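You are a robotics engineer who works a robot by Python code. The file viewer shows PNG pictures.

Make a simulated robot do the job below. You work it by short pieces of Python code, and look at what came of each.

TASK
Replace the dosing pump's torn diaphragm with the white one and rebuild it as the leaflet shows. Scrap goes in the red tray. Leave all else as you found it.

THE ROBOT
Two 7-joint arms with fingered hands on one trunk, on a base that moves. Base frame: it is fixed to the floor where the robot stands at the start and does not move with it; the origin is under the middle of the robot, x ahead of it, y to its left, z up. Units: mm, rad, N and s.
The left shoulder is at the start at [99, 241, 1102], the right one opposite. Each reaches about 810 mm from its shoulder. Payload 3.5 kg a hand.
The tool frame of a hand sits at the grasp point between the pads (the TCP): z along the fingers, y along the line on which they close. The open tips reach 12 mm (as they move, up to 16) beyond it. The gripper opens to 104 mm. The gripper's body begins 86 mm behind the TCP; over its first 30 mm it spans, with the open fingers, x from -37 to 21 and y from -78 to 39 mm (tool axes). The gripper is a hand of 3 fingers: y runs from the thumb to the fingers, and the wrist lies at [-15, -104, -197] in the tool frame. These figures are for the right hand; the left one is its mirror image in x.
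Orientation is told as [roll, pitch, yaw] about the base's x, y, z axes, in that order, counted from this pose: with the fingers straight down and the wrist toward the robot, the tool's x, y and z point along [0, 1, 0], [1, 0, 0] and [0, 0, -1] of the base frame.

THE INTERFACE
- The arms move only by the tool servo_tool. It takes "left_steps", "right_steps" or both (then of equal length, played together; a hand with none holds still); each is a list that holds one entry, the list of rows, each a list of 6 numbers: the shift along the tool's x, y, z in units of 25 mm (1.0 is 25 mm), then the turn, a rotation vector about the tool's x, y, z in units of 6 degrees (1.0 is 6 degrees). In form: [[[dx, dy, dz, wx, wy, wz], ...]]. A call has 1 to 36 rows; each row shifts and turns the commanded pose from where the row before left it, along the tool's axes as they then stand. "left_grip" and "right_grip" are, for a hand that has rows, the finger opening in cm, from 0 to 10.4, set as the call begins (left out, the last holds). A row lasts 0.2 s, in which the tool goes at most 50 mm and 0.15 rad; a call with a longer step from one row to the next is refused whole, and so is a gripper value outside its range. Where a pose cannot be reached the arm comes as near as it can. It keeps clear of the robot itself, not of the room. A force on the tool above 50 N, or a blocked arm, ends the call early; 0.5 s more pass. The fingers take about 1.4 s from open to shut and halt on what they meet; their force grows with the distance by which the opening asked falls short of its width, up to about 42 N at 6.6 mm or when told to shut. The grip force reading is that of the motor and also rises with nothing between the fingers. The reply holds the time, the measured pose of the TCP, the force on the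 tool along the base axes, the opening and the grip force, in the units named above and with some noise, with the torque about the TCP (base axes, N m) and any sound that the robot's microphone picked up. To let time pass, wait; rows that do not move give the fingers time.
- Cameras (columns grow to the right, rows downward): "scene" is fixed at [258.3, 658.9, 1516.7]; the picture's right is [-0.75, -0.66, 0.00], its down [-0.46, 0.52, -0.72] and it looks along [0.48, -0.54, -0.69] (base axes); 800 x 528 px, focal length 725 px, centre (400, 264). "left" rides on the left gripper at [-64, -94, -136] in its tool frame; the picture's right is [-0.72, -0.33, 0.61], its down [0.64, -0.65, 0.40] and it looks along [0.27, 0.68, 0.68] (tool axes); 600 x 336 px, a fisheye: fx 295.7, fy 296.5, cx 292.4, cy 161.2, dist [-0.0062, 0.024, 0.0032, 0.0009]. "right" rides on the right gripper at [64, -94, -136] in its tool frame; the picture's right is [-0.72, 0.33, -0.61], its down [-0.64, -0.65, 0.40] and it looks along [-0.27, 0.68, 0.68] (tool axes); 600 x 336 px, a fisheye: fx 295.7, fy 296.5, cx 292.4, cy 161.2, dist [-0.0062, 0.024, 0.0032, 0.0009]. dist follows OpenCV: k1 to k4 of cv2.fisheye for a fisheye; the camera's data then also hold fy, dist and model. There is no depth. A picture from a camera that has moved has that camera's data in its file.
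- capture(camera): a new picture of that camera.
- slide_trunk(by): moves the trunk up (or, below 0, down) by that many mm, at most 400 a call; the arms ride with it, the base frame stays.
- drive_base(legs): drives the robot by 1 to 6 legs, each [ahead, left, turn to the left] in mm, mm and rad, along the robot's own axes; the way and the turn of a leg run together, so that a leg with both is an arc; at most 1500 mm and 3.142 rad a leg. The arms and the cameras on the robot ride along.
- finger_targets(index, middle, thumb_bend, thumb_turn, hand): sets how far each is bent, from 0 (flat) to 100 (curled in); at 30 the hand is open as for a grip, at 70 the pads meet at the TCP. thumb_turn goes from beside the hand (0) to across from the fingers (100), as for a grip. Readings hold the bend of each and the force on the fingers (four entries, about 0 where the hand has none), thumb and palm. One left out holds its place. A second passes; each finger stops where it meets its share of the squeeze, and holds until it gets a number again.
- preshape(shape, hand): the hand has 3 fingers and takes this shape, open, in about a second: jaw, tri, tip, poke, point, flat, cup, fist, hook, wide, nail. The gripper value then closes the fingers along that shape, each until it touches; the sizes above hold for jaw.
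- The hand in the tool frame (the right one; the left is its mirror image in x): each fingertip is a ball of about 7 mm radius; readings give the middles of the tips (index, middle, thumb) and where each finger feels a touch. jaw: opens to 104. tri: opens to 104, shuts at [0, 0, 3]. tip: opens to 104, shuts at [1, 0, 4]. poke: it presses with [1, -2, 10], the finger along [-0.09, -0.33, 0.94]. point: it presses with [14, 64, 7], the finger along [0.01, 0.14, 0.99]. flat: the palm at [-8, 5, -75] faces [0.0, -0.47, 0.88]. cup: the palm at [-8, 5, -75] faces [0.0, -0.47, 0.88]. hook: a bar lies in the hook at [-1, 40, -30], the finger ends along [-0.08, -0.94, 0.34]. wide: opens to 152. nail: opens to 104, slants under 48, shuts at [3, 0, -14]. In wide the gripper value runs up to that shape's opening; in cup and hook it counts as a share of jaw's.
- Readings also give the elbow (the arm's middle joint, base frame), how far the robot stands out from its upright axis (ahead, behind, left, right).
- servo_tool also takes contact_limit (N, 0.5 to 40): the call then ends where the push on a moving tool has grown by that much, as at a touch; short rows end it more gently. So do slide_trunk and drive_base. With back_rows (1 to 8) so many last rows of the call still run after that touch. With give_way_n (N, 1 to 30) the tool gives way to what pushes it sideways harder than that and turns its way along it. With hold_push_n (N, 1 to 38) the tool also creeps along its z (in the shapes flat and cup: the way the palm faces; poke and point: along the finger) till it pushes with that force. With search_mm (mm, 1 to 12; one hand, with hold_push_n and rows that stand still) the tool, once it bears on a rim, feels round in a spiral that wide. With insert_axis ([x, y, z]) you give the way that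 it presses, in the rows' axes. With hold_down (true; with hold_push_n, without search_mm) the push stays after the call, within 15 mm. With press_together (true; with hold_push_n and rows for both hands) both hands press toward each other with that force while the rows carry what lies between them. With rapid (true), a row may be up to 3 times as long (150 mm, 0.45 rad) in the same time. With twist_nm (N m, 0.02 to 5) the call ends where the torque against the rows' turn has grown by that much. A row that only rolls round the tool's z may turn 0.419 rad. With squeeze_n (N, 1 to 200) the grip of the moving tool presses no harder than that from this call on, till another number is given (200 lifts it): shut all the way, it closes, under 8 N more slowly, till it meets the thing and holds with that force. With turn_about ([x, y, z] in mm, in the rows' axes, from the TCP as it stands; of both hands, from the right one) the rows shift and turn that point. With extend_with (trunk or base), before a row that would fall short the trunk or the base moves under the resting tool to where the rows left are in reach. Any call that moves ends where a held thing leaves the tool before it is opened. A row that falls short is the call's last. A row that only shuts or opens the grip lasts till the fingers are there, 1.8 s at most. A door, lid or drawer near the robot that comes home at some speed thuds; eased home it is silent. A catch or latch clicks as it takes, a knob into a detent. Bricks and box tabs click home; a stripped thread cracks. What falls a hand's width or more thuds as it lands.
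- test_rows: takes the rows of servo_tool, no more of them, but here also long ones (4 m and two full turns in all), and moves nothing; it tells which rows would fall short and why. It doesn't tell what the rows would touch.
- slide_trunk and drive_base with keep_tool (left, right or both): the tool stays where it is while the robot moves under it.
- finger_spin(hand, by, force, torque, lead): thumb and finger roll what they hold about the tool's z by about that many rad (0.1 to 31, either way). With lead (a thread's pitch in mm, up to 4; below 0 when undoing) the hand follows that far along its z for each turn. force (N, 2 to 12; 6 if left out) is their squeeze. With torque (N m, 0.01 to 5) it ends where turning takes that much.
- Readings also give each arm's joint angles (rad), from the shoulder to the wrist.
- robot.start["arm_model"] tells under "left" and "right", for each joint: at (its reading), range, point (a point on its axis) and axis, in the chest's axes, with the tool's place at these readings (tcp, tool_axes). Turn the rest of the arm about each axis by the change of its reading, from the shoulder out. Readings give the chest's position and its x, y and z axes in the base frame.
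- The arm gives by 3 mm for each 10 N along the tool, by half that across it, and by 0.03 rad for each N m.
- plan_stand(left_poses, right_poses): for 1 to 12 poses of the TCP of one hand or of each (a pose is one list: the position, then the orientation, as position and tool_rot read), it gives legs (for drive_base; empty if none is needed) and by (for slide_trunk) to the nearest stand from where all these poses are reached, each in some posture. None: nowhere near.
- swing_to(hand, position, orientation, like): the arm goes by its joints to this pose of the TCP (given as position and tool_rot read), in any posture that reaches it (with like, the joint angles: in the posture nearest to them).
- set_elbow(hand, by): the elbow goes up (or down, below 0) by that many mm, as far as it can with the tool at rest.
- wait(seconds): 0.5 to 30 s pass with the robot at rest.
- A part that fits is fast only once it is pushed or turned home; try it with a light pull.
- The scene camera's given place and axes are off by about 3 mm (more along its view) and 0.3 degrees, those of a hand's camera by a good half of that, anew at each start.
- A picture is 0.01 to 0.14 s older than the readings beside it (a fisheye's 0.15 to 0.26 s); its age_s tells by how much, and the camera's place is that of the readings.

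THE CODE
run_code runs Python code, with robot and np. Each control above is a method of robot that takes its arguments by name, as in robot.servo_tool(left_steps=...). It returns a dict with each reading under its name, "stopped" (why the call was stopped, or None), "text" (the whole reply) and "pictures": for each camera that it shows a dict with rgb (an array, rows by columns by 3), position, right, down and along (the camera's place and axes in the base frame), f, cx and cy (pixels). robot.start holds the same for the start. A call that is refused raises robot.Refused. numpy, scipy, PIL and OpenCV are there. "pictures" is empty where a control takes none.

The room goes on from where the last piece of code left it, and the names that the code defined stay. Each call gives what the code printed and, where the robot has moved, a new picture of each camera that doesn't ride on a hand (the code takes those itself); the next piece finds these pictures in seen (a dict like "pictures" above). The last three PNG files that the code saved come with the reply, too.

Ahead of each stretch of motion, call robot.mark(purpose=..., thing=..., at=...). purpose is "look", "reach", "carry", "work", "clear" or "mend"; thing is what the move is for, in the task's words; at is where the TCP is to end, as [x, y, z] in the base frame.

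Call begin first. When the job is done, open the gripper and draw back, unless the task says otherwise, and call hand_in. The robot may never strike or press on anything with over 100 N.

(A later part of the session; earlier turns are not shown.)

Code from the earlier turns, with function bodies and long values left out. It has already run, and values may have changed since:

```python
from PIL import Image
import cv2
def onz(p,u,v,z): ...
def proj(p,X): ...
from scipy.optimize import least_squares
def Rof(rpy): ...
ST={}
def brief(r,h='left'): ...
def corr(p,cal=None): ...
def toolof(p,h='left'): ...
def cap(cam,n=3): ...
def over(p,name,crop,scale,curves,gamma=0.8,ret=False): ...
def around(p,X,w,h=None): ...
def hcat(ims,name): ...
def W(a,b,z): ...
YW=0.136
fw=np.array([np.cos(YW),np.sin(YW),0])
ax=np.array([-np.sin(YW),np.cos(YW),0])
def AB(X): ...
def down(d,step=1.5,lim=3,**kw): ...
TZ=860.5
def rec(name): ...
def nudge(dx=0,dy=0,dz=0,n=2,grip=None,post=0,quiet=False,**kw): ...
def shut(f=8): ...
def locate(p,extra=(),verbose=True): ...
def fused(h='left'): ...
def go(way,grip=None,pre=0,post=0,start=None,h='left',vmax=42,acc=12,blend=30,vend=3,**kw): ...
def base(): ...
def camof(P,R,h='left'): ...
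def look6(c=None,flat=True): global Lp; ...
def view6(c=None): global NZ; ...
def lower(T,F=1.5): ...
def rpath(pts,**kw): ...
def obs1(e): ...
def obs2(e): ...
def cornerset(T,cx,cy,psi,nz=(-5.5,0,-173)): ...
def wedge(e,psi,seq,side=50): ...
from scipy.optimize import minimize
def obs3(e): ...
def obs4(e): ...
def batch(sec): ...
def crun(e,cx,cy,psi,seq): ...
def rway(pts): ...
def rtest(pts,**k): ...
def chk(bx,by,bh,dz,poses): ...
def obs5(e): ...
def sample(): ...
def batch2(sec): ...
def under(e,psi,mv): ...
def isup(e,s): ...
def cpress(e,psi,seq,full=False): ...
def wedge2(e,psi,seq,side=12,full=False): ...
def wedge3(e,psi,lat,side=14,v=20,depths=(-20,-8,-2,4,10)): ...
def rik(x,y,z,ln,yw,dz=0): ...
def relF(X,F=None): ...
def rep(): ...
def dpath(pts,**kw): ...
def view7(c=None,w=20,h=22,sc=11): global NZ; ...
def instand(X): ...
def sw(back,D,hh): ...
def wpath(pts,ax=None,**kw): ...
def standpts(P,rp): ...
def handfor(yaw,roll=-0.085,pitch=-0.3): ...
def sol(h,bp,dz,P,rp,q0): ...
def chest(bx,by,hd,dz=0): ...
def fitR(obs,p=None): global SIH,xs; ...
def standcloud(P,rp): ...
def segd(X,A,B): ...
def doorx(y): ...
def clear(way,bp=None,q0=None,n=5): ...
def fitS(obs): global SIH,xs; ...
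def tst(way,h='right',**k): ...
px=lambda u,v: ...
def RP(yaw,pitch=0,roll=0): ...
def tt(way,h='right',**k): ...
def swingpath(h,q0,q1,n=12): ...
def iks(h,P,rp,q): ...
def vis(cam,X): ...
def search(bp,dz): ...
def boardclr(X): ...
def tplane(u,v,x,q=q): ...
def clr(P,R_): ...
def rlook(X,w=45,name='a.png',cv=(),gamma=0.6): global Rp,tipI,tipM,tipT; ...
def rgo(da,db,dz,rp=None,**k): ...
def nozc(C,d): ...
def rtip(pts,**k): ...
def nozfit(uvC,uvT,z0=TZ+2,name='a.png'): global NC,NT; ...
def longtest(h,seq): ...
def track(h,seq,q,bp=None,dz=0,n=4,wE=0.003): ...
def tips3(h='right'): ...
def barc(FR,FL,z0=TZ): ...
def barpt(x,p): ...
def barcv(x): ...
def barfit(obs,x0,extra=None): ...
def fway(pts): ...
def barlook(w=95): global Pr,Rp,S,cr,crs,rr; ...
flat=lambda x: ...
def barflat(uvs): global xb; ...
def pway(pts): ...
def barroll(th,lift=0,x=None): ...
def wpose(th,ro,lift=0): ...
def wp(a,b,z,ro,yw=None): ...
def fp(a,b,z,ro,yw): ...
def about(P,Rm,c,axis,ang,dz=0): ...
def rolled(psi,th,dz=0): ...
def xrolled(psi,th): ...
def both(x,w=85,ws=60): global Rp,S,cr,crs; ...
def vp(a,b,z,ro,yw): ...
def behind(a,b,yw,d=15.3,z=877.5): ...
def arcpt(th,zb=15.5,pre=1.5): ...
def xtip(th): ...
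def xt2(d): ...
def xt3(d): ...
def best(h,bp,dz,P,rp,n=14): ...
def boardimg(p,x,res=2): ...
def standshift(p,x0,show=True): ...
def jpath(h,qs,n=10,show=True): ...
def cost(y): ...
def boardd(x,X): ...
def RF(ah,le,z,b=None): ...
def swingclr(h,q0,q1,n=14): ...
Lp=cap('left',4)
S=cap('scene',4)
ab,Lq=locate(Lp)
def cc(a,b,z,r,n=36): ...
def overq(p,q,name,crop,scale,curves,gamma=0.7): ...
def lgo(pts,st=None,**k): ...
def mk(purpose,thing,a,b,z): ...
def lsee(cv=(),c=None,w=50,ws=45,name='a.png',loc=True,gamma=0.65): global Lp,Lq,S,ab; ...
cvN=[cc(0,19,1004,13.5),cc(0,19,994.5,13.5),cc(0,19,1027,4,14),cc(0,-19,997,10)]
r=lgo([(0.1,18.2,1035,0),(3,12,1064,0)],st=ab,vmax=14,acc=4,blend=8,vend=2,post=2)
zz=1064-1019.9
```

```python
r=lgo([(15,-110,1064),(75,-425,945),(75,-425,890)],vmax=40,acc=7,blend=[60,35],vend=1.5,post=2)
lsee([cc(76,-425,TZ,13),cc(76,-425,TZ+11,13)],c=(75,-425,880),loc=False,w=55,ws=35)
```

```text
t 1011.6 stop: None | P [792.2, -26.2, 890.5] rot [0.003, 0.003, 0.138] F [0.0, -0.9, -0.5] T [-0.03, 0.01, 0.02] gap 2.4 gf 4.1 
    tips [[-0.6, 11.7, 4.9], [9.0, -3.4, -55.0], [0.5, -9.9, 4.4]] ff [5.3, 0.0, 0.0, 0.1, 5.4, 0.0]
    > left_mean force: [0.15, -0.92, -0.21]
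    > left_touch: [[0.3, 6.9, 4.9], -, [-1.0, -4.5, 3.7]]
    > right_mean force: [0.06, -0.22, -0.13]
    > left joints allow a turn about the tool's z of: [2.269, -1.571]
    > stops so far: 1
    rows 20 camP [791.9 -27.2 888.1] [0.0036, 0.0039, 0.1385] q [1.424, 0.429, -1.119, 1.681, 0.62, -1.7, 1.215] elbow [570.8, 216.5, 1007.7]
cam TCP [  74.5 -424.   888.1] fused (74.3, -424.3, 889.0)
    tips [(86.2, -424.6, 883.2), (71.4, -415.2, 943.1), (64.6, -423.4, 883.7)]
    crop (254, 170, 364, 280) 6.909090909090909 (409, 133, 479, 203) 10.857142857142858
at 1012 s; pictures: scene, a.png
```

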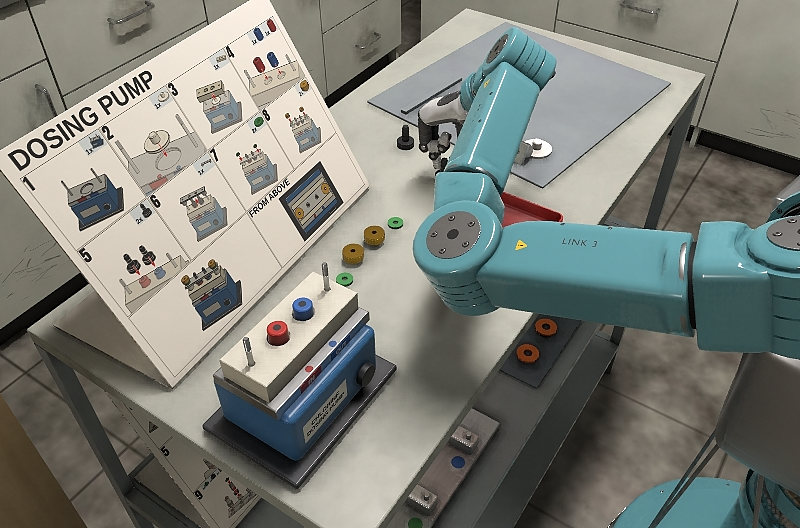

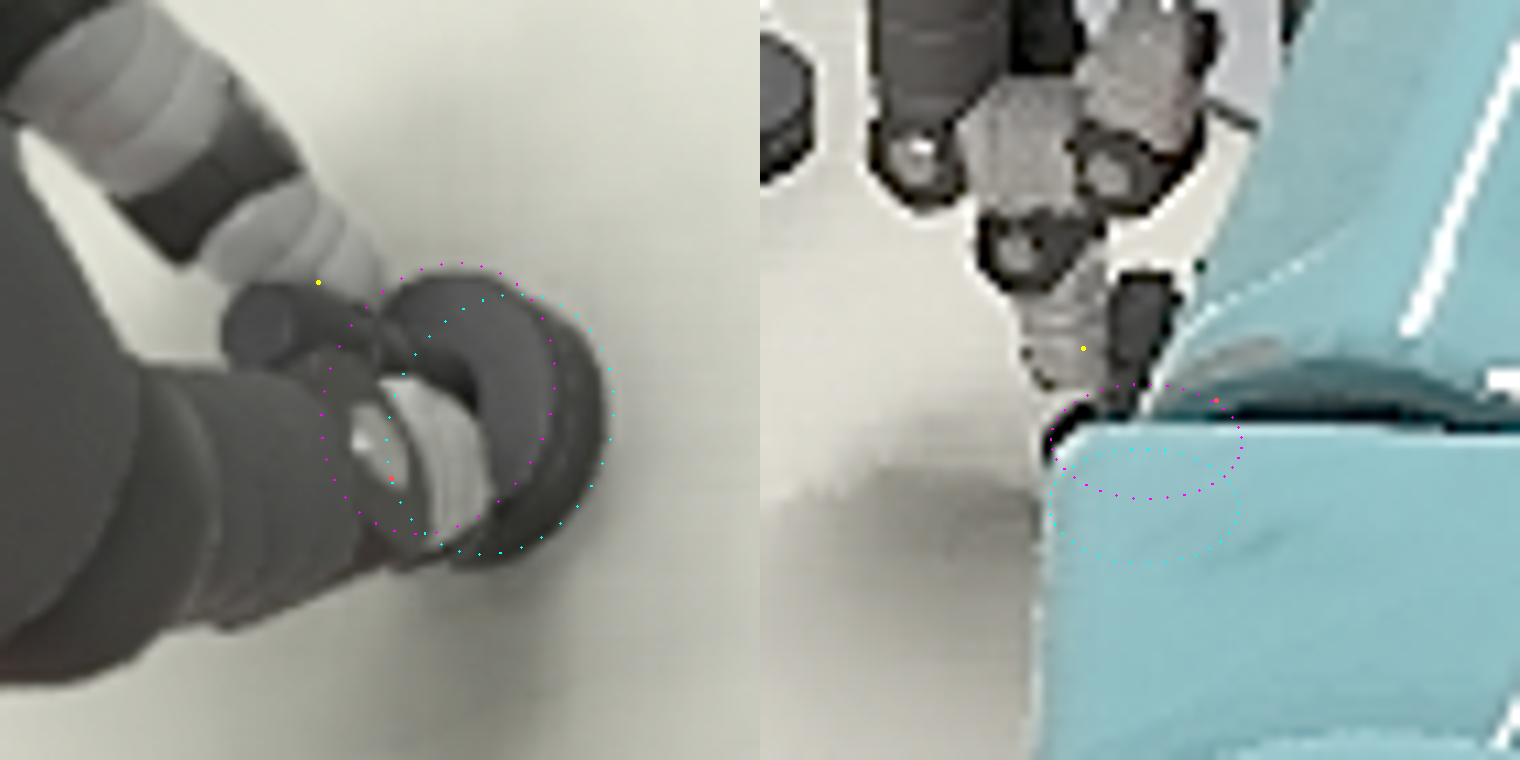

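```python
r=down(3,step=0.6,lim=1.2)
r=brief(robot.wait(seconds=0.5))
```

```text
t 1012.8 stop: None | P [792.2, -26.9, 886.4] rot [0.003, 0.001, 0.138] F [0.1, 0.4, 0.5] T [-0.02, -0.03, -0.07] gap 2.4 gf 4.0 
    tips [[-0.6, 11.7, 4.9], [9.0, -3.4, -55.0], [0.5, -9.9, 4.4]] ff [5.3, 0.0, 0.1, 0.1, 5.7, 0.0]
    > left_touch: [[0.0, 7.0, 5.1], -, [-0.5, -3.3, 3.9]]
    > left joints allow a turn about the tool's z of: [2.269, -1.571]
    > stops so far: 1
    camP [791.5 -28.3 886.4] [0.0021, 0.0029, 0.1373]
t 1013.3 stop: None | P [792.2, -26.9, 886.3] rot [0.003, 0.001, 0.138] F [0.2, 0.5, 2.1] T [0.03, -0.03, -0.04] gap 2.4 gf 4.1 
    tips [[-0.6, 11.7, 4.9], [9.0, -3.4, -55.0], [0.5, -9.9, 4.4]] ff [5.3, 0.0, 0.0, 0.0, 5.5, 0.0]
    > left_mean force: [-0.28, 0.01, 1.01]
    > left_touch: [[-1.2, 7.1, 4.5], -, [-1.1, -3.0, 3.2]]
    > right_mean force: [-0.06, 0.02, -0.15]
    > stops so far: 1
at 1013 s; pictures: scene
```

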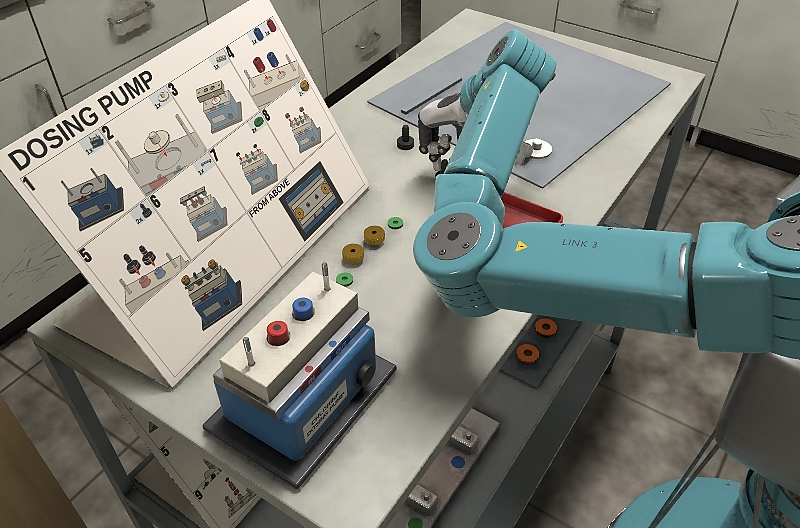

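```python
rec('nozL');mk('reach','blue valve',0.8,-19,996)
P0=np.array(AB(fused()[0]))
r=lgo([(P0[0],P0[1],945),(12,-130,1062,0),(0.8,-19,1056),(0.8,-19,1026)],grip=3.8,pre=3,vmax=40,acc=8,blend=[30,60,22],vend=2,post=2)
cvV=[cc(0,-19,997.5,10),cc(0,-19,986,10.7),cc(0,19,997.5,10),cc(0,19,986,10.7)]
lsee(cvV,c=(0,0,1000),w=65)
```

```text
t 1019.3 stop: None | P [660.6, 363.4, 1026.5] rot [0.0, -0.002, 0.151] F [0.2, -0.4, -1.5] T [-0.01, 0.02, -0.01] gap 37.8 gf 0.0 
    tips [[0.0, 26.7, 4.4], [9.3, -3.7, -48.2], [0.0, -27.4, 2.7]] ff [0.0, 0.0, 0.0, 0.0, 0.0, 0.1]
    > left_mean force: [-0.33, -0.09, 0.11]
    > right_mean force: [-0.34, 0.03, -0.04]
    > left joints allow a turn about the tool's z of: [1.745, -0.873]
    > stops so far: 1
    rows 19 camP [ 658.7  362.  1025.6] [-0.001, -0.0033, 0.1484] q [1.353, 1.747, -0.771, 1.991, 1.457, -1.311, 0.552] elbow [299.7, 442.9, 1136.8]
    red (array([329.51, 306.87]), 62)    blue (array([369.69, 281.62]), 73)
    shift [1.25 0.   0.23] res [-0.13 -0.24  0.12  0.19] TCP a,b,z [  -0.2   -19.87 1025.78] yaw 0.0043
    tips [(26.5, -19.8, 1021.5), (-4.1, -10.5, 1074.0), (-27.6, -20.0, 1023.0)]
    crop (236, 183, 366, 313) 5.846153846153846 (244, 269, 334, 359) 8.444444444444445
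at 1019 s; pictures: scene, a.png
```

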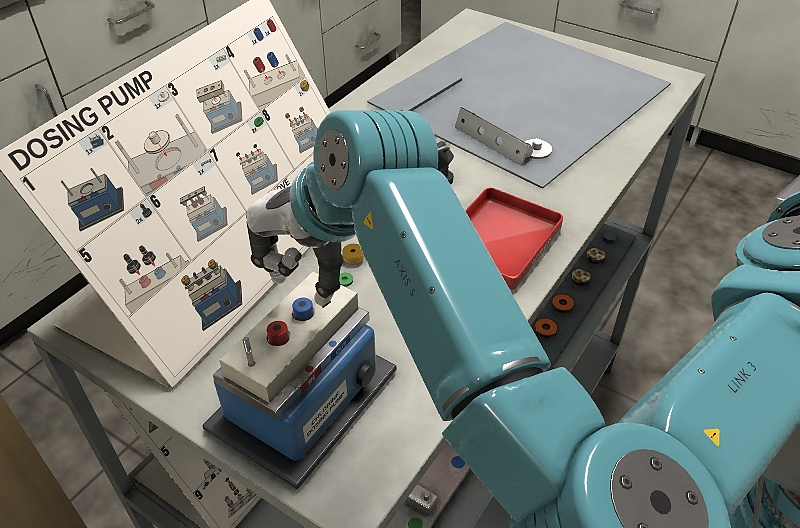

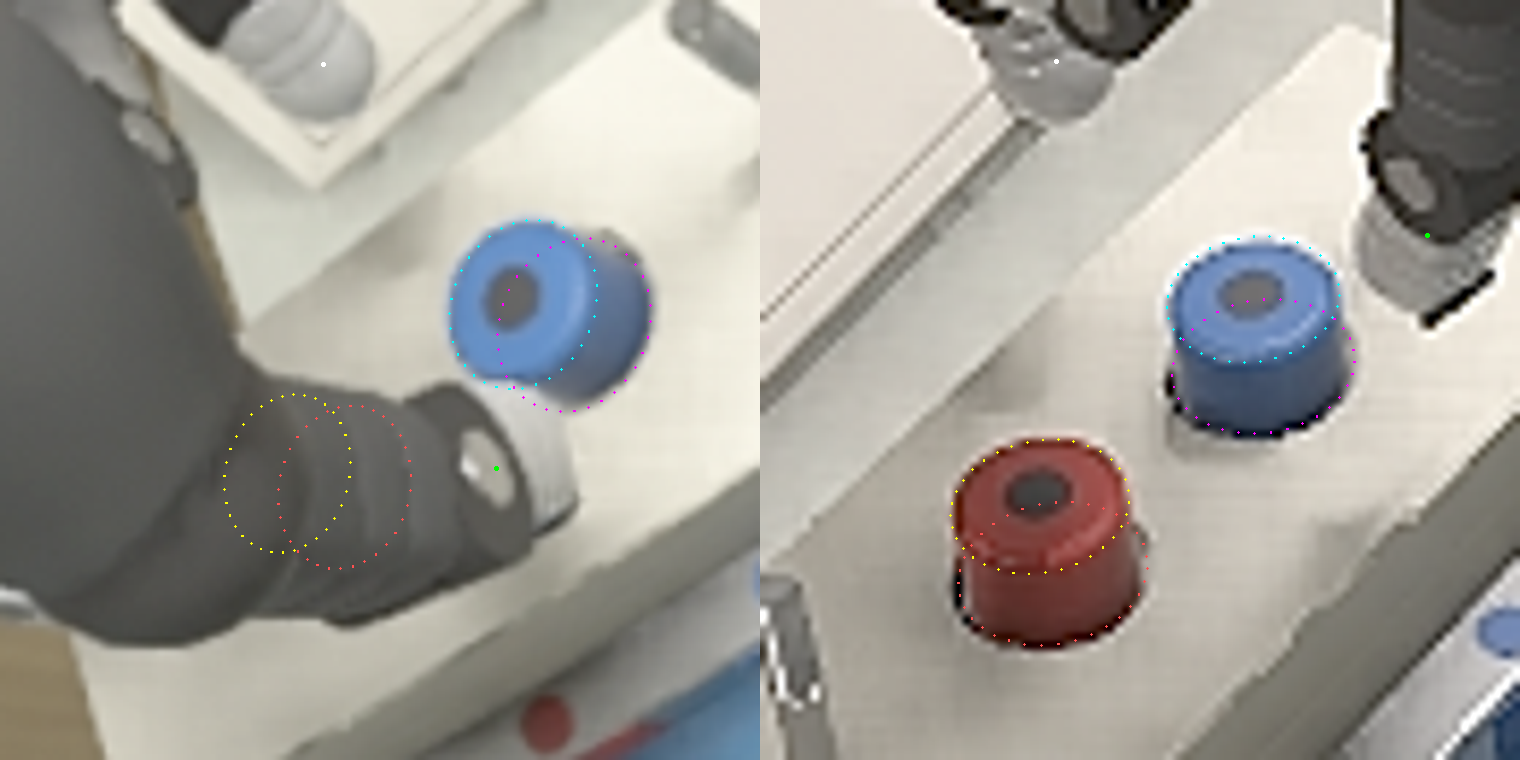

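```python
r=lgo([(0.3,-19,1002,0)],st=ab,grip=3.2,vmax=10,acc=4,vend=2)
r=down(5,step=1.25,lim=2)
if r['left_wrist_force'][2]<4: shut(5)
lsee(cvV[:2],c=(0,-19,995),w=50,ws=35)
```

```text
t 1020.6 stop: None | P [661.1, 363.9, 1001.9] rot [0.0, -0.004, 0.142] F [0.2, -0.5, -1.2] T [0.02, -0.01, 0.02] gap 32.8 gf 0.1 
    tips [[-0.5, 23.4, 3.9], [9.2, -4.1, -48.0], [0.8, -24.3, 3.1]] ff [0.0, 0.1, 0.1, 0.0, 0.1, 0.0]
    > left joints allow a turn about the tool's z of: [1.92, -0.873]
    > stops so far: 1
    rows 5 camP [ 659.2  361.4 1001.4] [0.001, -0.0024, 0.1403] q [1.321, 1.782, -0.841, 2.019, 1.44, -1.21, 0.564] elbow [292.6, 444.4, 1141.5]
t 1021.8 stop: None | P [659.7, 364.1, 998.7] rot [0.0, -0.004, 0.142] F [0.3, 0.1, 0.7] T [-0.02, 0.0, 0.0] gap 32.8 gf 0.0 
    tips [[-0.5, 23.4, 3.9], [9.2, -4.1, -48.0], [0.8, -24.3, 3.1]] ff [0.5, 0.0, 0.0, 0.0, 0.8, 0.1]
    > left_touch: [[-2.4, 24.8, 12.2], -, [-4.0, -27.7, 12.0]]
    > left joints allow a turn about the tool's z of: [1.92, -0.873]
    > stops so far: 1
    camP [660.4 362.2 998.9] [-0.0016, -0.0019, 0.1417]
t 1022.6 stop: None | P [660.0, 364.2, 998.9] rot [0.0, -0.004, 0.142] F [-0.1, 0.2, 1.9] T [-0.02, -0.03, 0.06] gap 19.6 gf 0.1 
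    tips [[-0.8, 17.2, 4.2], [9.2, -4.1, -48.0], [-0.2, -16.9, 3.1]] ff [2.0, 0.0, 0.0, 0.0, 0.7, 0.0]
    > left_mean force: [-0.24, 0.0, 1.95]
    > left_touch: [[-3.0, 18.3, 11.7], -, [-2.2, -15.9, 8.2]]
    > right_mean force: [-0.01, -0.08, -0.02]
    > left joints allow a turn about the tool's z of: [1.92, -0.873]
    > stops so far: 1
    red (array([310.33, 307.1 ]), 71)    blue (array([354.03, 279.15]), 92)
    shift [-0.04  0.17 -0.49] res [-0.12 -0.32  0.13  0.29] TCP a,b,z [  0.64 -19.58 998.68] yaw -0.0025
    tips [(17.8, -20.4, 994.5), (-3.6, -10.3, 1046.7), (-16.3, -19.7, 995.5)]
    crop (253, 176, 353, 276) 7.6 (267, 270, 337, 340) 10.857142857142858
at 1023 s; pictures: scene, a.png
```

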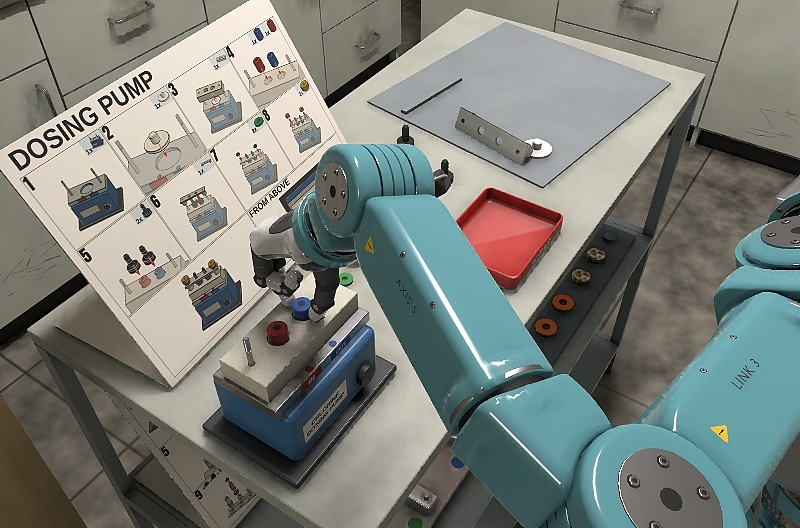

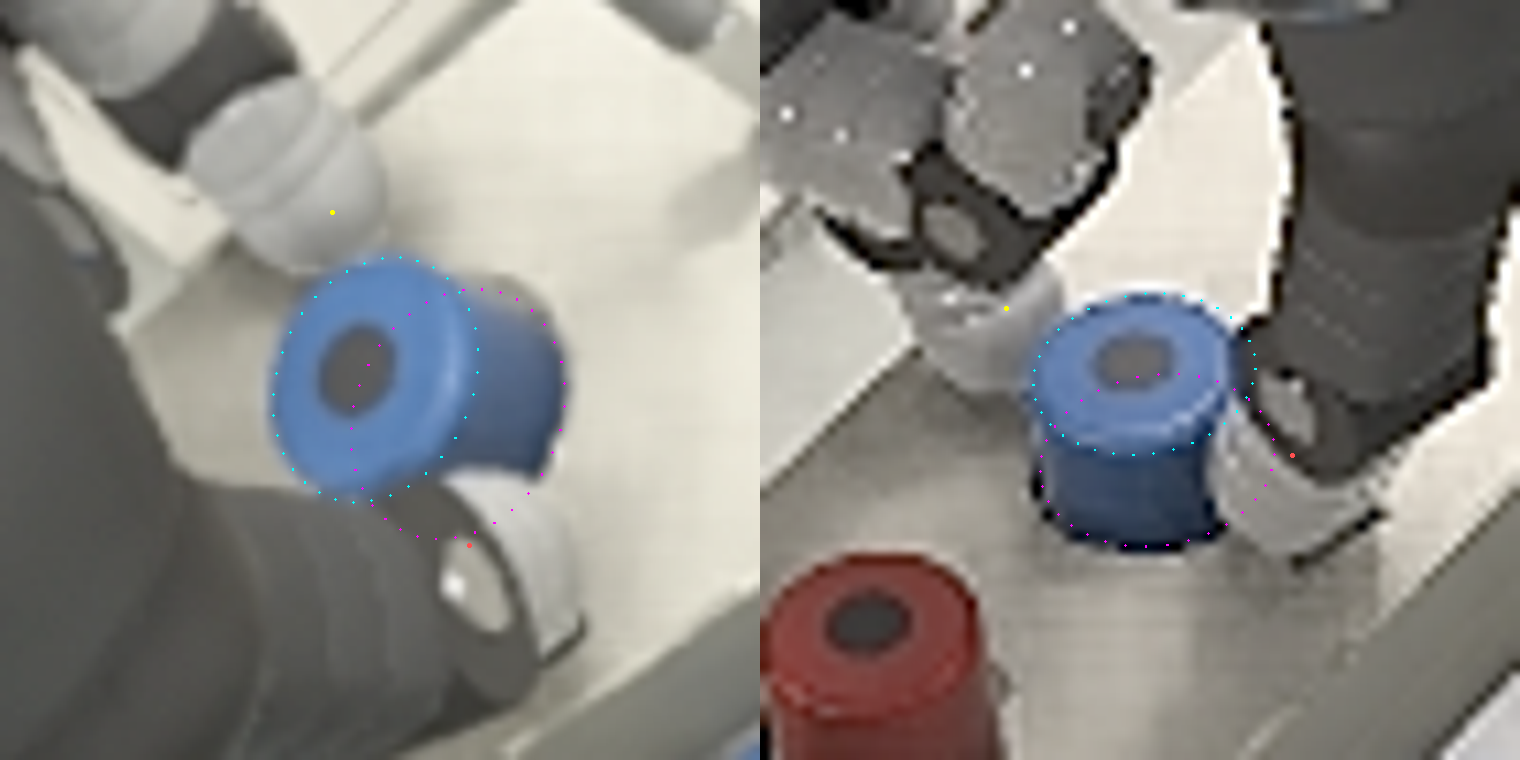

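```python
r=nudge(dz=0.5,n=1,post=4,grip=0,squeeze_n=5)
```

```text
t 1023.7 stop: None | P [659.3, 364.8, 999.1] rot [0.0, -0.006, 0.142] F [0.6, -0.4, 0.8] T [-0.01, -0.05, 0.03] gap 15.3 gf 4.7 
    tips [[-0.8, 15.0, 4.6], [7.7, -2.9, -54.8], [-0.3, -15.4, 3.3]] ff [7.4, 0.0, 0.0, 0.0, 4.8, 0.0]
    > left_mean force: [1.0, 0.35, 2.14]
    > left_touch: [[-1.1, 12.0, 6.8], -, [1.0, -10.3, 3.6]]
    > right_mean force: [0.05, -0.15, 0.17]
    > left joints allow a turn about the tool's z of: [1.92, -0.873]
    > stops so far: 1
at 1024 s; pictures: scene
```

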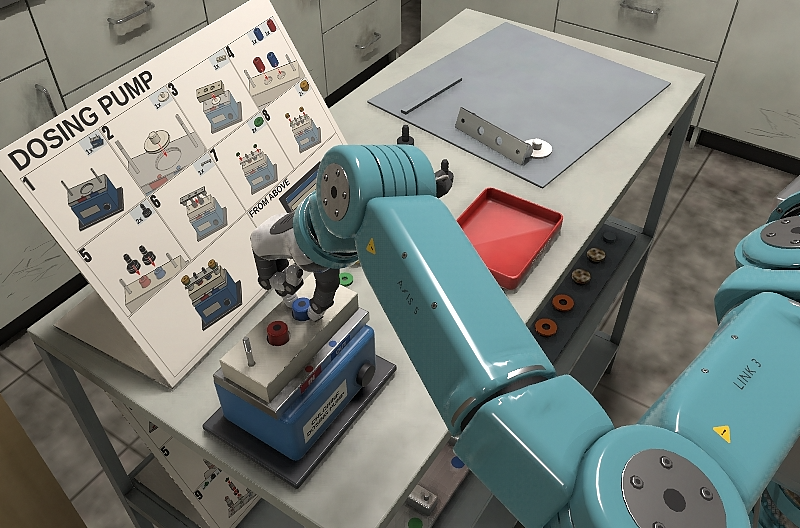

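```python
mk('carry','blue valve',70,-383,885)
r=lgo([(0.3,-19.3,1034,0)],st=(0.2,-19.4,999.1),vmax=8,acc=3,vend=1.5,post=2)
lsee([cc(0,-19,986,10.7),cc(0,-19,1033,10),cc(0,-19,1033-24,10)],c=(0,-19,1012),w=60,ws=42)
```

```text
t 1025.6 stop: None | P [661.2, 364.8, 1031.9] rot [0.0, 0.005, 0.141] F [0.2, 0.2, -0.5] T [0.01, 0.04, 0.0] gap 11.7 gf 2.5 
    tips [[-0.6, 15.2, 4.2], [8.2, -3.7, -53.2], [-0.5, -16.5, 3.8]] ff [3.1, 0.0, 0.1, 0.0, 3.1, 0.1]
    > left_mean force: [0.05, -0.31, -0.07]
    > left_touch: [[1.5, 9.8, 5.0], -, [1.0, -9.4, 4.3]]
    > right_mean force: [-0.04, -0.12, 0.14]
    > left joints allow a turn about the tool's z of: [1.745, -0.873]
    > stops so far: 1
    rows 7 camP [ 659.1  363.4 1032.3] [-0.0008, 0.0067, 0.1418] q [1.44, 1.714, -0.822, 1.969, 1.456, -1.363, 0.525] elbow [307.4, 444.1, 1129.6]
    red (array([334.92, 306.31]), 59)    blue (array([374.24, 281.12]), 70)
    shift [ 1.06 -0.49 -0.13] res [-0.11 -0.24  0.12  0.2 ] TCP a,b,z [   0.2   -19.04 1032.19] yaw -0.0024
    tips [(15.4, -19.7, 1027.9), (-3.1, -10.8, 1085.4), (-16.3, -19.5, 1028.5)]
    crop (259, 171, 379, 291) 6.333333333333333 (258, 251, 342, 335) 9.047619047619047
at 1026 s; pictures: scene, a.png
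```

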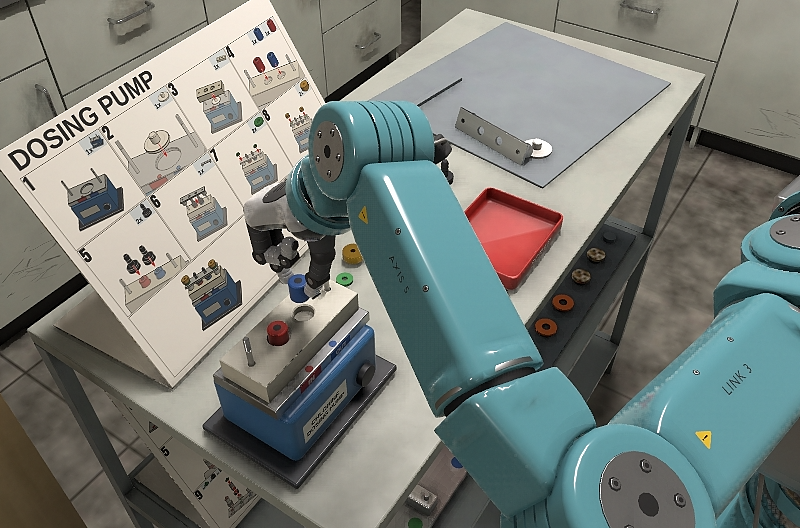

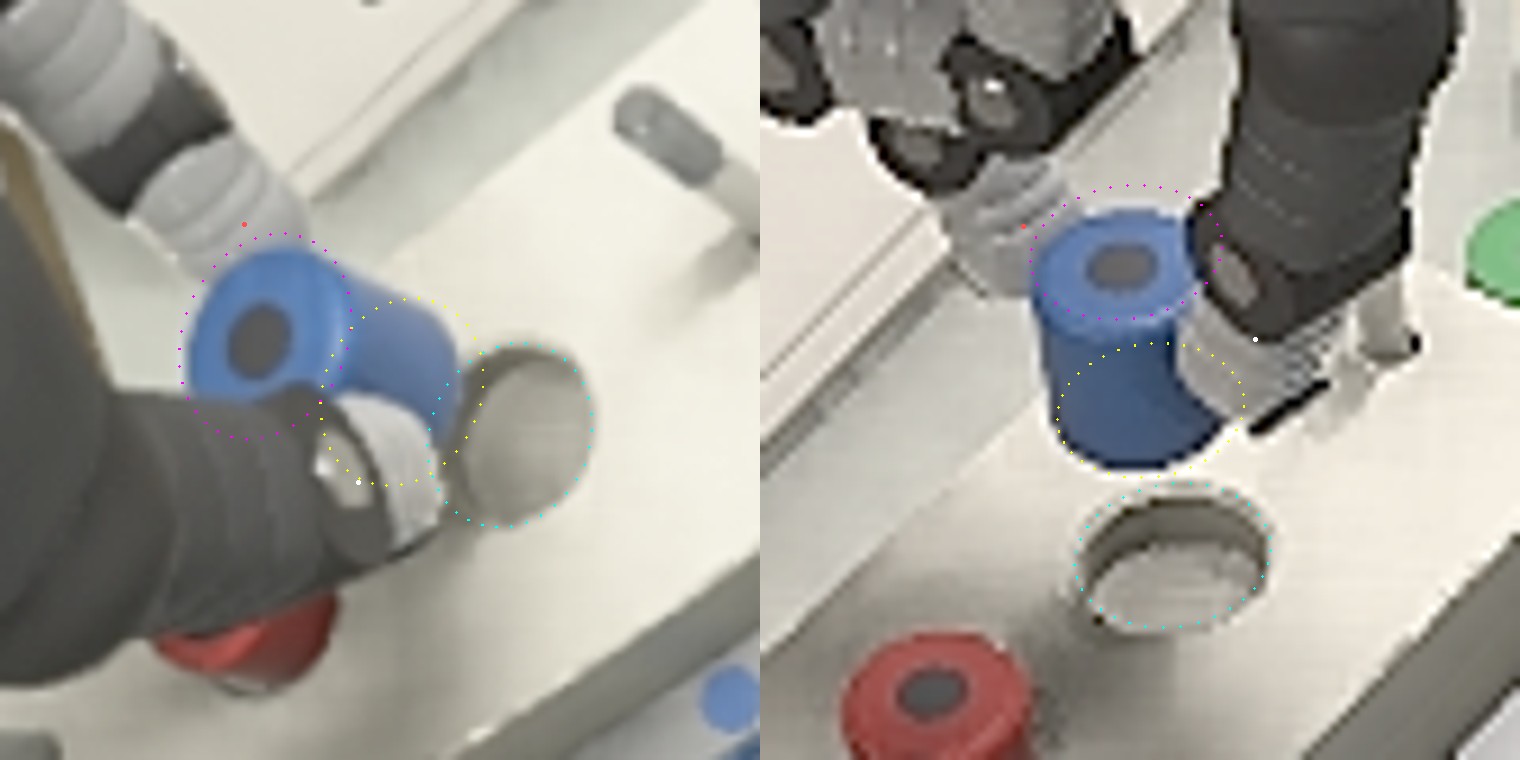

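```python
r=lgo([(0.3,-19.3,1058),(15,-110,1058),(70,-380,940),(70,-380,885.5)],vmax=38,acc=6,blend=[20,60,35],vend=1.5,post=0)
if not r['stopped']:
    r=down(4.5,step=0.75,lim=1.0)
    r=nudge(n=1,post=2)
    lsee([cc(70,-380,TZ,10),cc(70,-380,TZ+20,10)],c=(70,-380,875),loc=False,w=55,ws=35)
```

```text
t 1027.8 stop: stopped in row 9 (left hand): the held thing left the tool; the commanded pose is now the measured one | P [703.5, 236.8, 1038.5] rot [0.0, -0.003, 0.15] F [-0.9, -0.8, -0.5] T [0.0, 0.0, -0.03] gap 2.4 gf 0.0 
    tips [[-0.7, 7.6, 4.7], [8.9, -3.8, -47.1], [0.3, -9.8, 2.7]] ff [0.1, 0.0, 0.0, 0.0, 0.0, 0.0]
    > left joints allow a turn about the tool's z of: [2.793, -2.443]
    > heard: thud
    > stops so far: 1
    > stopped in row 9 (left hand): the held thing left the tool; the commanded pose is now the measured one
    rows 20 camP [ 704.5  233.9 1036.6] [0.0025, 0.0023, 0.1463] q [1.454, 1.232, -0.688, 2.063, 1.183, -1.747, 0.867] elbow [435.6, 405.3, 1085.6]
at 1028 s; pictures: scene
```

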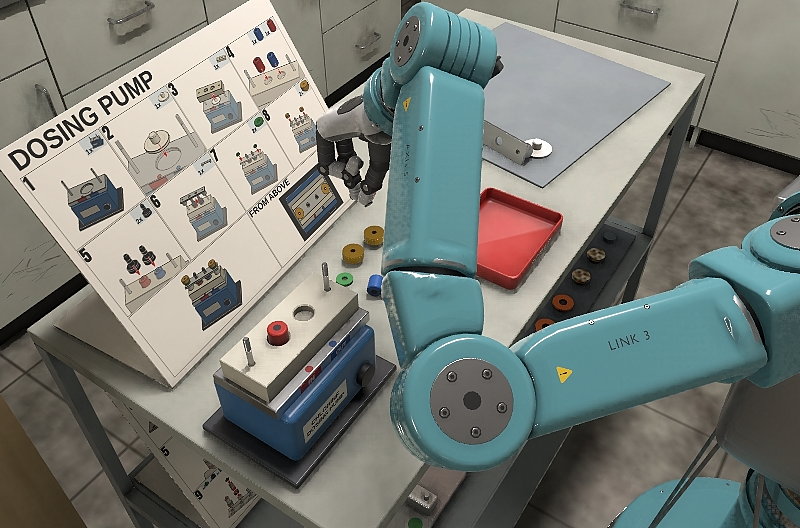

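```python
Lp=cap('left',3);S=cap('scene',3);print(robot.capture(camera='scene')['t'])
Image.fromarray((255*(Lp['rgb']/255.)**0.8).astype(np.uint8)).resize((1200,672),Image.LANCZOS).save('l.png')
over(S,'b.png',(325,235,425,335),8,[])
print(AB(onz(corr(S),376,285,TZ+10)))
```

```text
Traceback (most recent call last):
  File "code393", line 1, in <module>
    Lp=cap('left',3);S=cap('scene',3);print(robot.capture(camera='scene')['t'])
                                            ~~~~~~~~~~~~~~~~~~~~~~~~~~~~~^^^^^
KeyError: 't'
at 1028 s; pictures: none, as the robot has not moved
```

```python
Lp=cap('left',3);S=cap('scene',3)
Image.fromarray((255*(Lp['rgb']/255.)**0.8).astype(np.uint8)).resize((1200,672),Image.LANCZOS).save('l.png')
over(S,'b.png',(325,235,425,335),8,[])
print(AB(onz(corr(S),376,285,TZ+10)))
```

```text
(28.6, -180.3, 870.5)
at 1028 s; pictures: l.png, b.png
```

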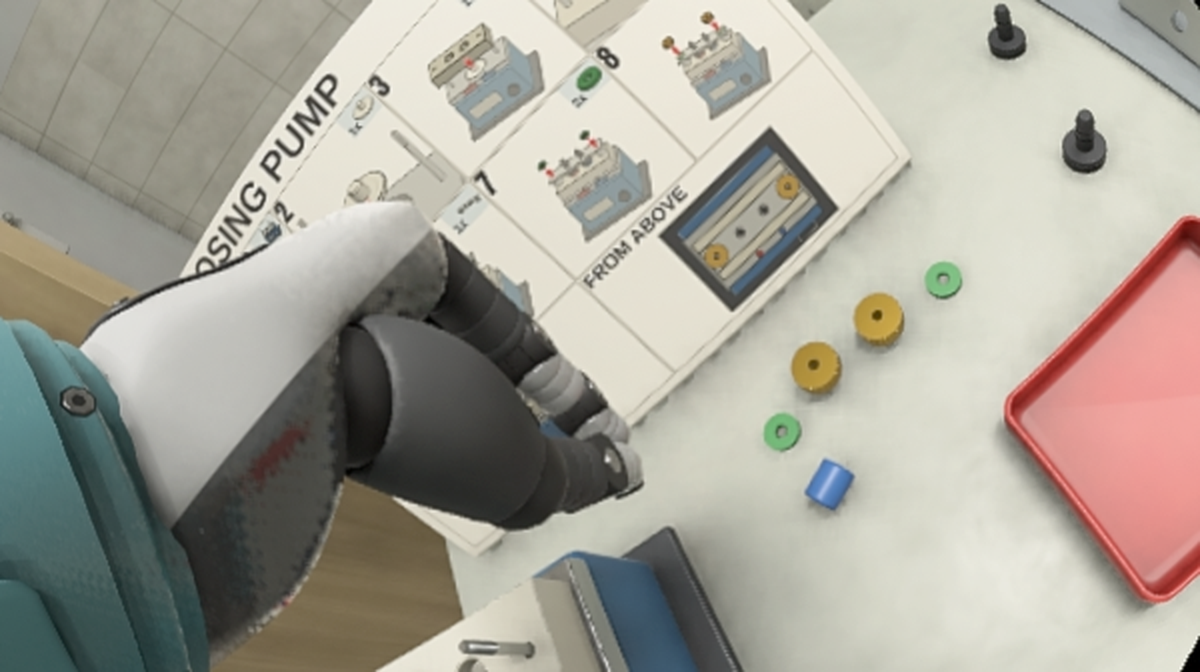

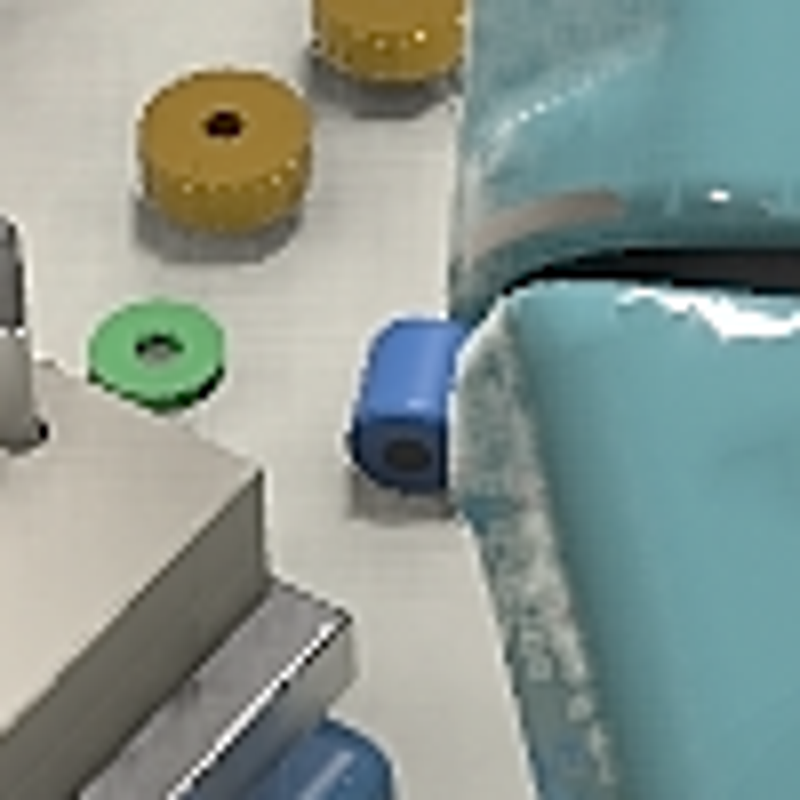

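```python
def tri2(obs):
    s=least_squares(lambda X:np.concatenate([proj(q,X)[0]-np.array(uv) for q,uv in obs]),W(0,0,1000));return s.x,s.fun.round(2)
Sq=corr(S)
X,e=tri2([(Lq,(259+259/6.333-.5,171+341/6.333-.5)),(Sq,(258+362/9.048-.5,251+267/9.048-.5))]);print('top after lift',AB(X),e)
print('seated by scene', AB(onz(Sq,267+(1134-760)/10.857-.5,270+360/10.857-.5,998)),AB(onz(Sq,244+(1251-760)/8.444-.5,269+293/8.444-.5,998)))
print('bottom (z 1010)',AB(onz(Sq,258+(1139-760)/9.048-.5,251+404/9.048-.5,1010)))
print('hole',AB(onz(Sq,258+(1175-760)/9.048-.5,251+563/9.048-.5,986)))
```

```text
top after lift (0.3, -17.9, 1031.9) [ 0.19  0.22 -0.32 -0.32]
seated by scene (1.5, -19.4, 998.0) (0.5, -19.2, 998.0)
bottom (z 1010) (0.9, -18.3, 1010.0)
hole (-1.0, -18.2, 986.0)
at 1028 s; pictures: none, as the robot has not moved
```

```python
def cyl(c,u,r=10,L=20,n=28):
    u=np.array(u,float)/np.linalg.norm(u);e1=np.cross(u,[0.01,0.02,1]);e1/=np.linalg.norm(e1);e2=np.cross(u,e1);t=np.linspace(0,2*np.pi,n)
    ring=r*(np.cos(t)[:,None]*e1+np.sin(t)[:,None]*e2);return [c+u*L/2+ring,c-u*L/2+ring]
def colmask(p,col):
    a=p['rgb'].astype(float);R_,G_,B_=a[...,0],a[...,1],a[...,2]
    return np.clip(((B_-R_)/(B_+R_+20)-0.08)/0.15,0,1) if col=='blue' else np.clip(((R_-G_)/(G_+R_+20)-0.10)/0.15,0,1)
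def silh(q,c,u,crop,sc=4,r=10,L=20):
    pts=np.vstack(cyl(c,u,r,L-2.5,40)+cyl(c,u,r-1.2,L,40));uv=(proj(q,pts)+0.5-crop[:2])*sc-0.5
    im=np.zeros(((crop[3]-crop[1])*sc,(crop[2]-crop[0])*sc),np.uint8);cv2.fillConvexPoly(im,(cv2.convexHull(uv.astype(np.float32))*16).astype(np.int32),255,cv2.LINE_AA,4)
    return cv2.resize(im,(crop[2]-crop[0],crop[3]-crop[1]),interpolation=cv2.INTER_AREA)/255.
def lyingfit(p,q,x0,col='blue',w=30):
    u_,v_=proj(q,W(x0[0],x0[1],TZ+10))[0];crop=(int(u_-w),int(v_-w),int(u_+w),int(v_+w));m=colmask(p,col)[crop[1]:crop[3],crop[0]:crop[2]]
    f=lambda x:np.sum((cv2.GaussianBlur(silh(q,W(x[0],x[1],TZ+10),-np.sin(x[2]/20)*fw+np.cos(x[2]/20)*ax,crop),(0,0),0.7)-m)**2)
    y=np.array([x0[0],x0[1],x0[2]*20]);s=minimize(f,y,method='Nelder-Mead',options=dict(xatol=0.02,fatol=0.01,initial_simplex=y+np.vstack([np.zeros(3),np.eye(3)*2])));x=s.x*[1,1,1/20];print('lying',x.round(2),'cost',round(s.fun,1));return x
xv=lyingfit(Lp,corr(Lp),[29,-180,0.3]);uv_=-np.sin(xv[2])*fw+np.cos(xv[2])*ax;cvB=cyl(W(xv[0],xv[1],TZ+10),uv_)
hcat([overq(Lp,corr(Lp),None,around(Lp,W(xv[0],xv[1],TZ+10),30),12,cvB),overq(S,Sq,None,around(S,W(xv[0],xv[1],TZ+10),30),12,cvB)],'a.png')
PIN=np.array([0,-0.6,3.7])
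def pinpose(a,b,z,yw,ro=0,pt=0): rp=RP(YW+yw,pt,ro);return (W(a,b,z)-Rof(rp)@PIN,rp)
qn=ST['left_joint angles']
for X in [(xv[0],xv[1],871,xv[2],-0.35),(xv[0],xv[1],871,xv[2],-0.2),(60,-345,875,0,0.87),(60,-345,875,-0.4,0.87),(60,-345,875,-0.7,0.87),(40,-240,875,-0.3,0.87),(30,-180,875,0,0.87)]:
    P_,rp_=pinpose(*X);print(np.round(X,2),'cam',AB(camof(P_,rp_)) if False else AB(P_+Rof(rp_)@[-64,-94,-136]),'wrist',AB(P_+Rof(rp_)@[15,-104,-197]),end=' ');iks('left',P_,rp_,qn)
```

```text
lying [  28.98 -181.34    0.43] cost 17.8
[  28.98 -181.34  871.      0.43   -0.35] cam (-51.0, -231.1, 1024.2) wrist (-99.5, -148.6, 1054.4) err 0.0 [ 1.17  1.39 -1.09  2.24  0.75 -1.22  1.75] margin 0.27 elbow (-258.4, 81.5, 1069.1)
[  28.98 -181.34  871.      0.43   -0.2 ] cam (-41.6, -251.8, 1020.6) wrist (-87.7, -174.4, 1064.7) err 0.0 [ 1.5   1.31 -1.39  2.21  0.79 -1.38  1.71] margin 0.3 elbow (-230.6, 66.0, 1078.2)
[  60.   -345.    875.      0.      0.87] cam (-33.4, -493.0, 916.2) wrist (-43.4, -488.7, 1015.9) err 0.0 [ 2.    0.1  -2.18  1.44  1.13 -1.76  1.27] margin 0.25 elbow (-106.1, -250.9, 1149.6)
[  60.   -345.    875.     -0.4     0.87] cam (-83.7, -445.0, 916.2) wrist (-91.2, -437.1, 1015.9) err 0.0 [ 1.96  0.32 -2.08  1.8   0.77 -1.69  1.12] margin 0.31 elbow (-97.5, -186.5, 1140.6)
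[  60.   -345.    875.     -0.7     0.87] cam (-106.8, -398.1, 916.2) wrist (-111.7, -388.3, 1015.9) err 0.0 [ 1.76  0.56 -1.84  2.    0.44 -1.64  0.8 ] margin 0.37 elbow (-103.2, -117.8, 1088.1)
[  40.   -240.    875.     -0.3     0.87] cam (-93.0, -353.8, 916.2) wrist (-101.3, -346.8, 1015.9) err 0.0 [ 1.98  0.63 -2.11  2.06  0.68 -1.77  1.16] margin 0.24 elbow (-111.0, -95.1, 1138.2)
[  30.   -180.    875.      0.      0.87] cam (-63.4, -328.0, 916.2) wrist (-73.4, -323.7, 1015.9) err 0.0 [ 2.06  0.65 -2.22  1.99  0.86 -1.81  1.31] margin 0.19 elbow (-117.0, -84.6, 1154.7)
at 1028 s; pictures: a.png
```

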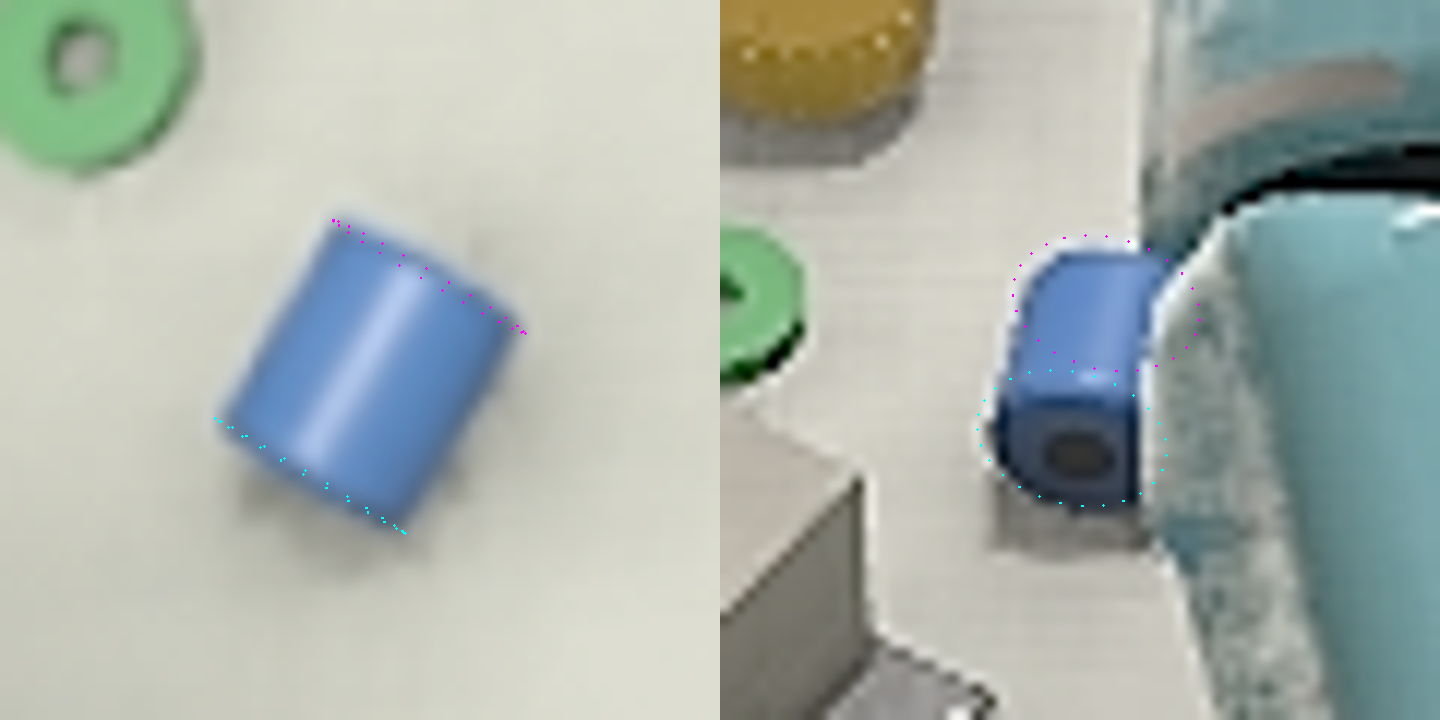

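```python
mk('mend','blue valve',xv[0],xv[1],874)
r=go([pinpose(xv[0],xv[1],960,xv[2],-0.25),pinpose(xv[0],xv[1],895,xv[2],-0.35)],grip=3.4,vmax=30,acc=7,blend=30,vend=2,post=2)
lsee(cvB,c=(xv[0],xv[1],880),loc=False,w=50,ws=35)
xv2=lyingfit(Lp,Lq,xv,w=45)
```

```text
t 1031.7 stop: None | P [712.4, 208.7, 898.0] rot [-0.342, -0.004, 0.567] F [-1.3, 0.0, 0.9] T [0.01, -0.01, 0.01] gap 33.9 gf 0.0 
    tips [[-0.6, 23.7, 3.7], [8.9, -3.8, -47.1], [0.3, -24.4, 3.6]] ff [0.0, 0.0, 0.0, 0.1, 0.1, 0.0]
    > left_mean force: [-0.08, 0.1, -0.08]
    > right_mean force: [-0.1, -0.13, 0.05]
    > left joints allow a turn about the tool's z of: [0.873, -1.571]
    > stops so far: 1
    rows 13 camP [712.5 207.2 897.5] [-0.3428, -0.0058, 0.5671] q [0.977, 1.365, -0.777, 2.257, 0.805, -1.321, 1.663] elbow [388.0, 420.8, 1056.7]
cam TCP [  29.6 -180.6  897.5] fused (29.3, -180.6, 897.5)
    tips [(52.0, -172.5, 894.4), (16.0, -160.2, 938.8), (7.7, -191.5, 893.9)]
    crop (260, 185, 360, 285) 7.6 (341, 244, 411, 314) 10.857142857142858
lying [  28.68 -181.85    0.52] cost 322.3
at 1032 s; pictures: scene, a.png
```

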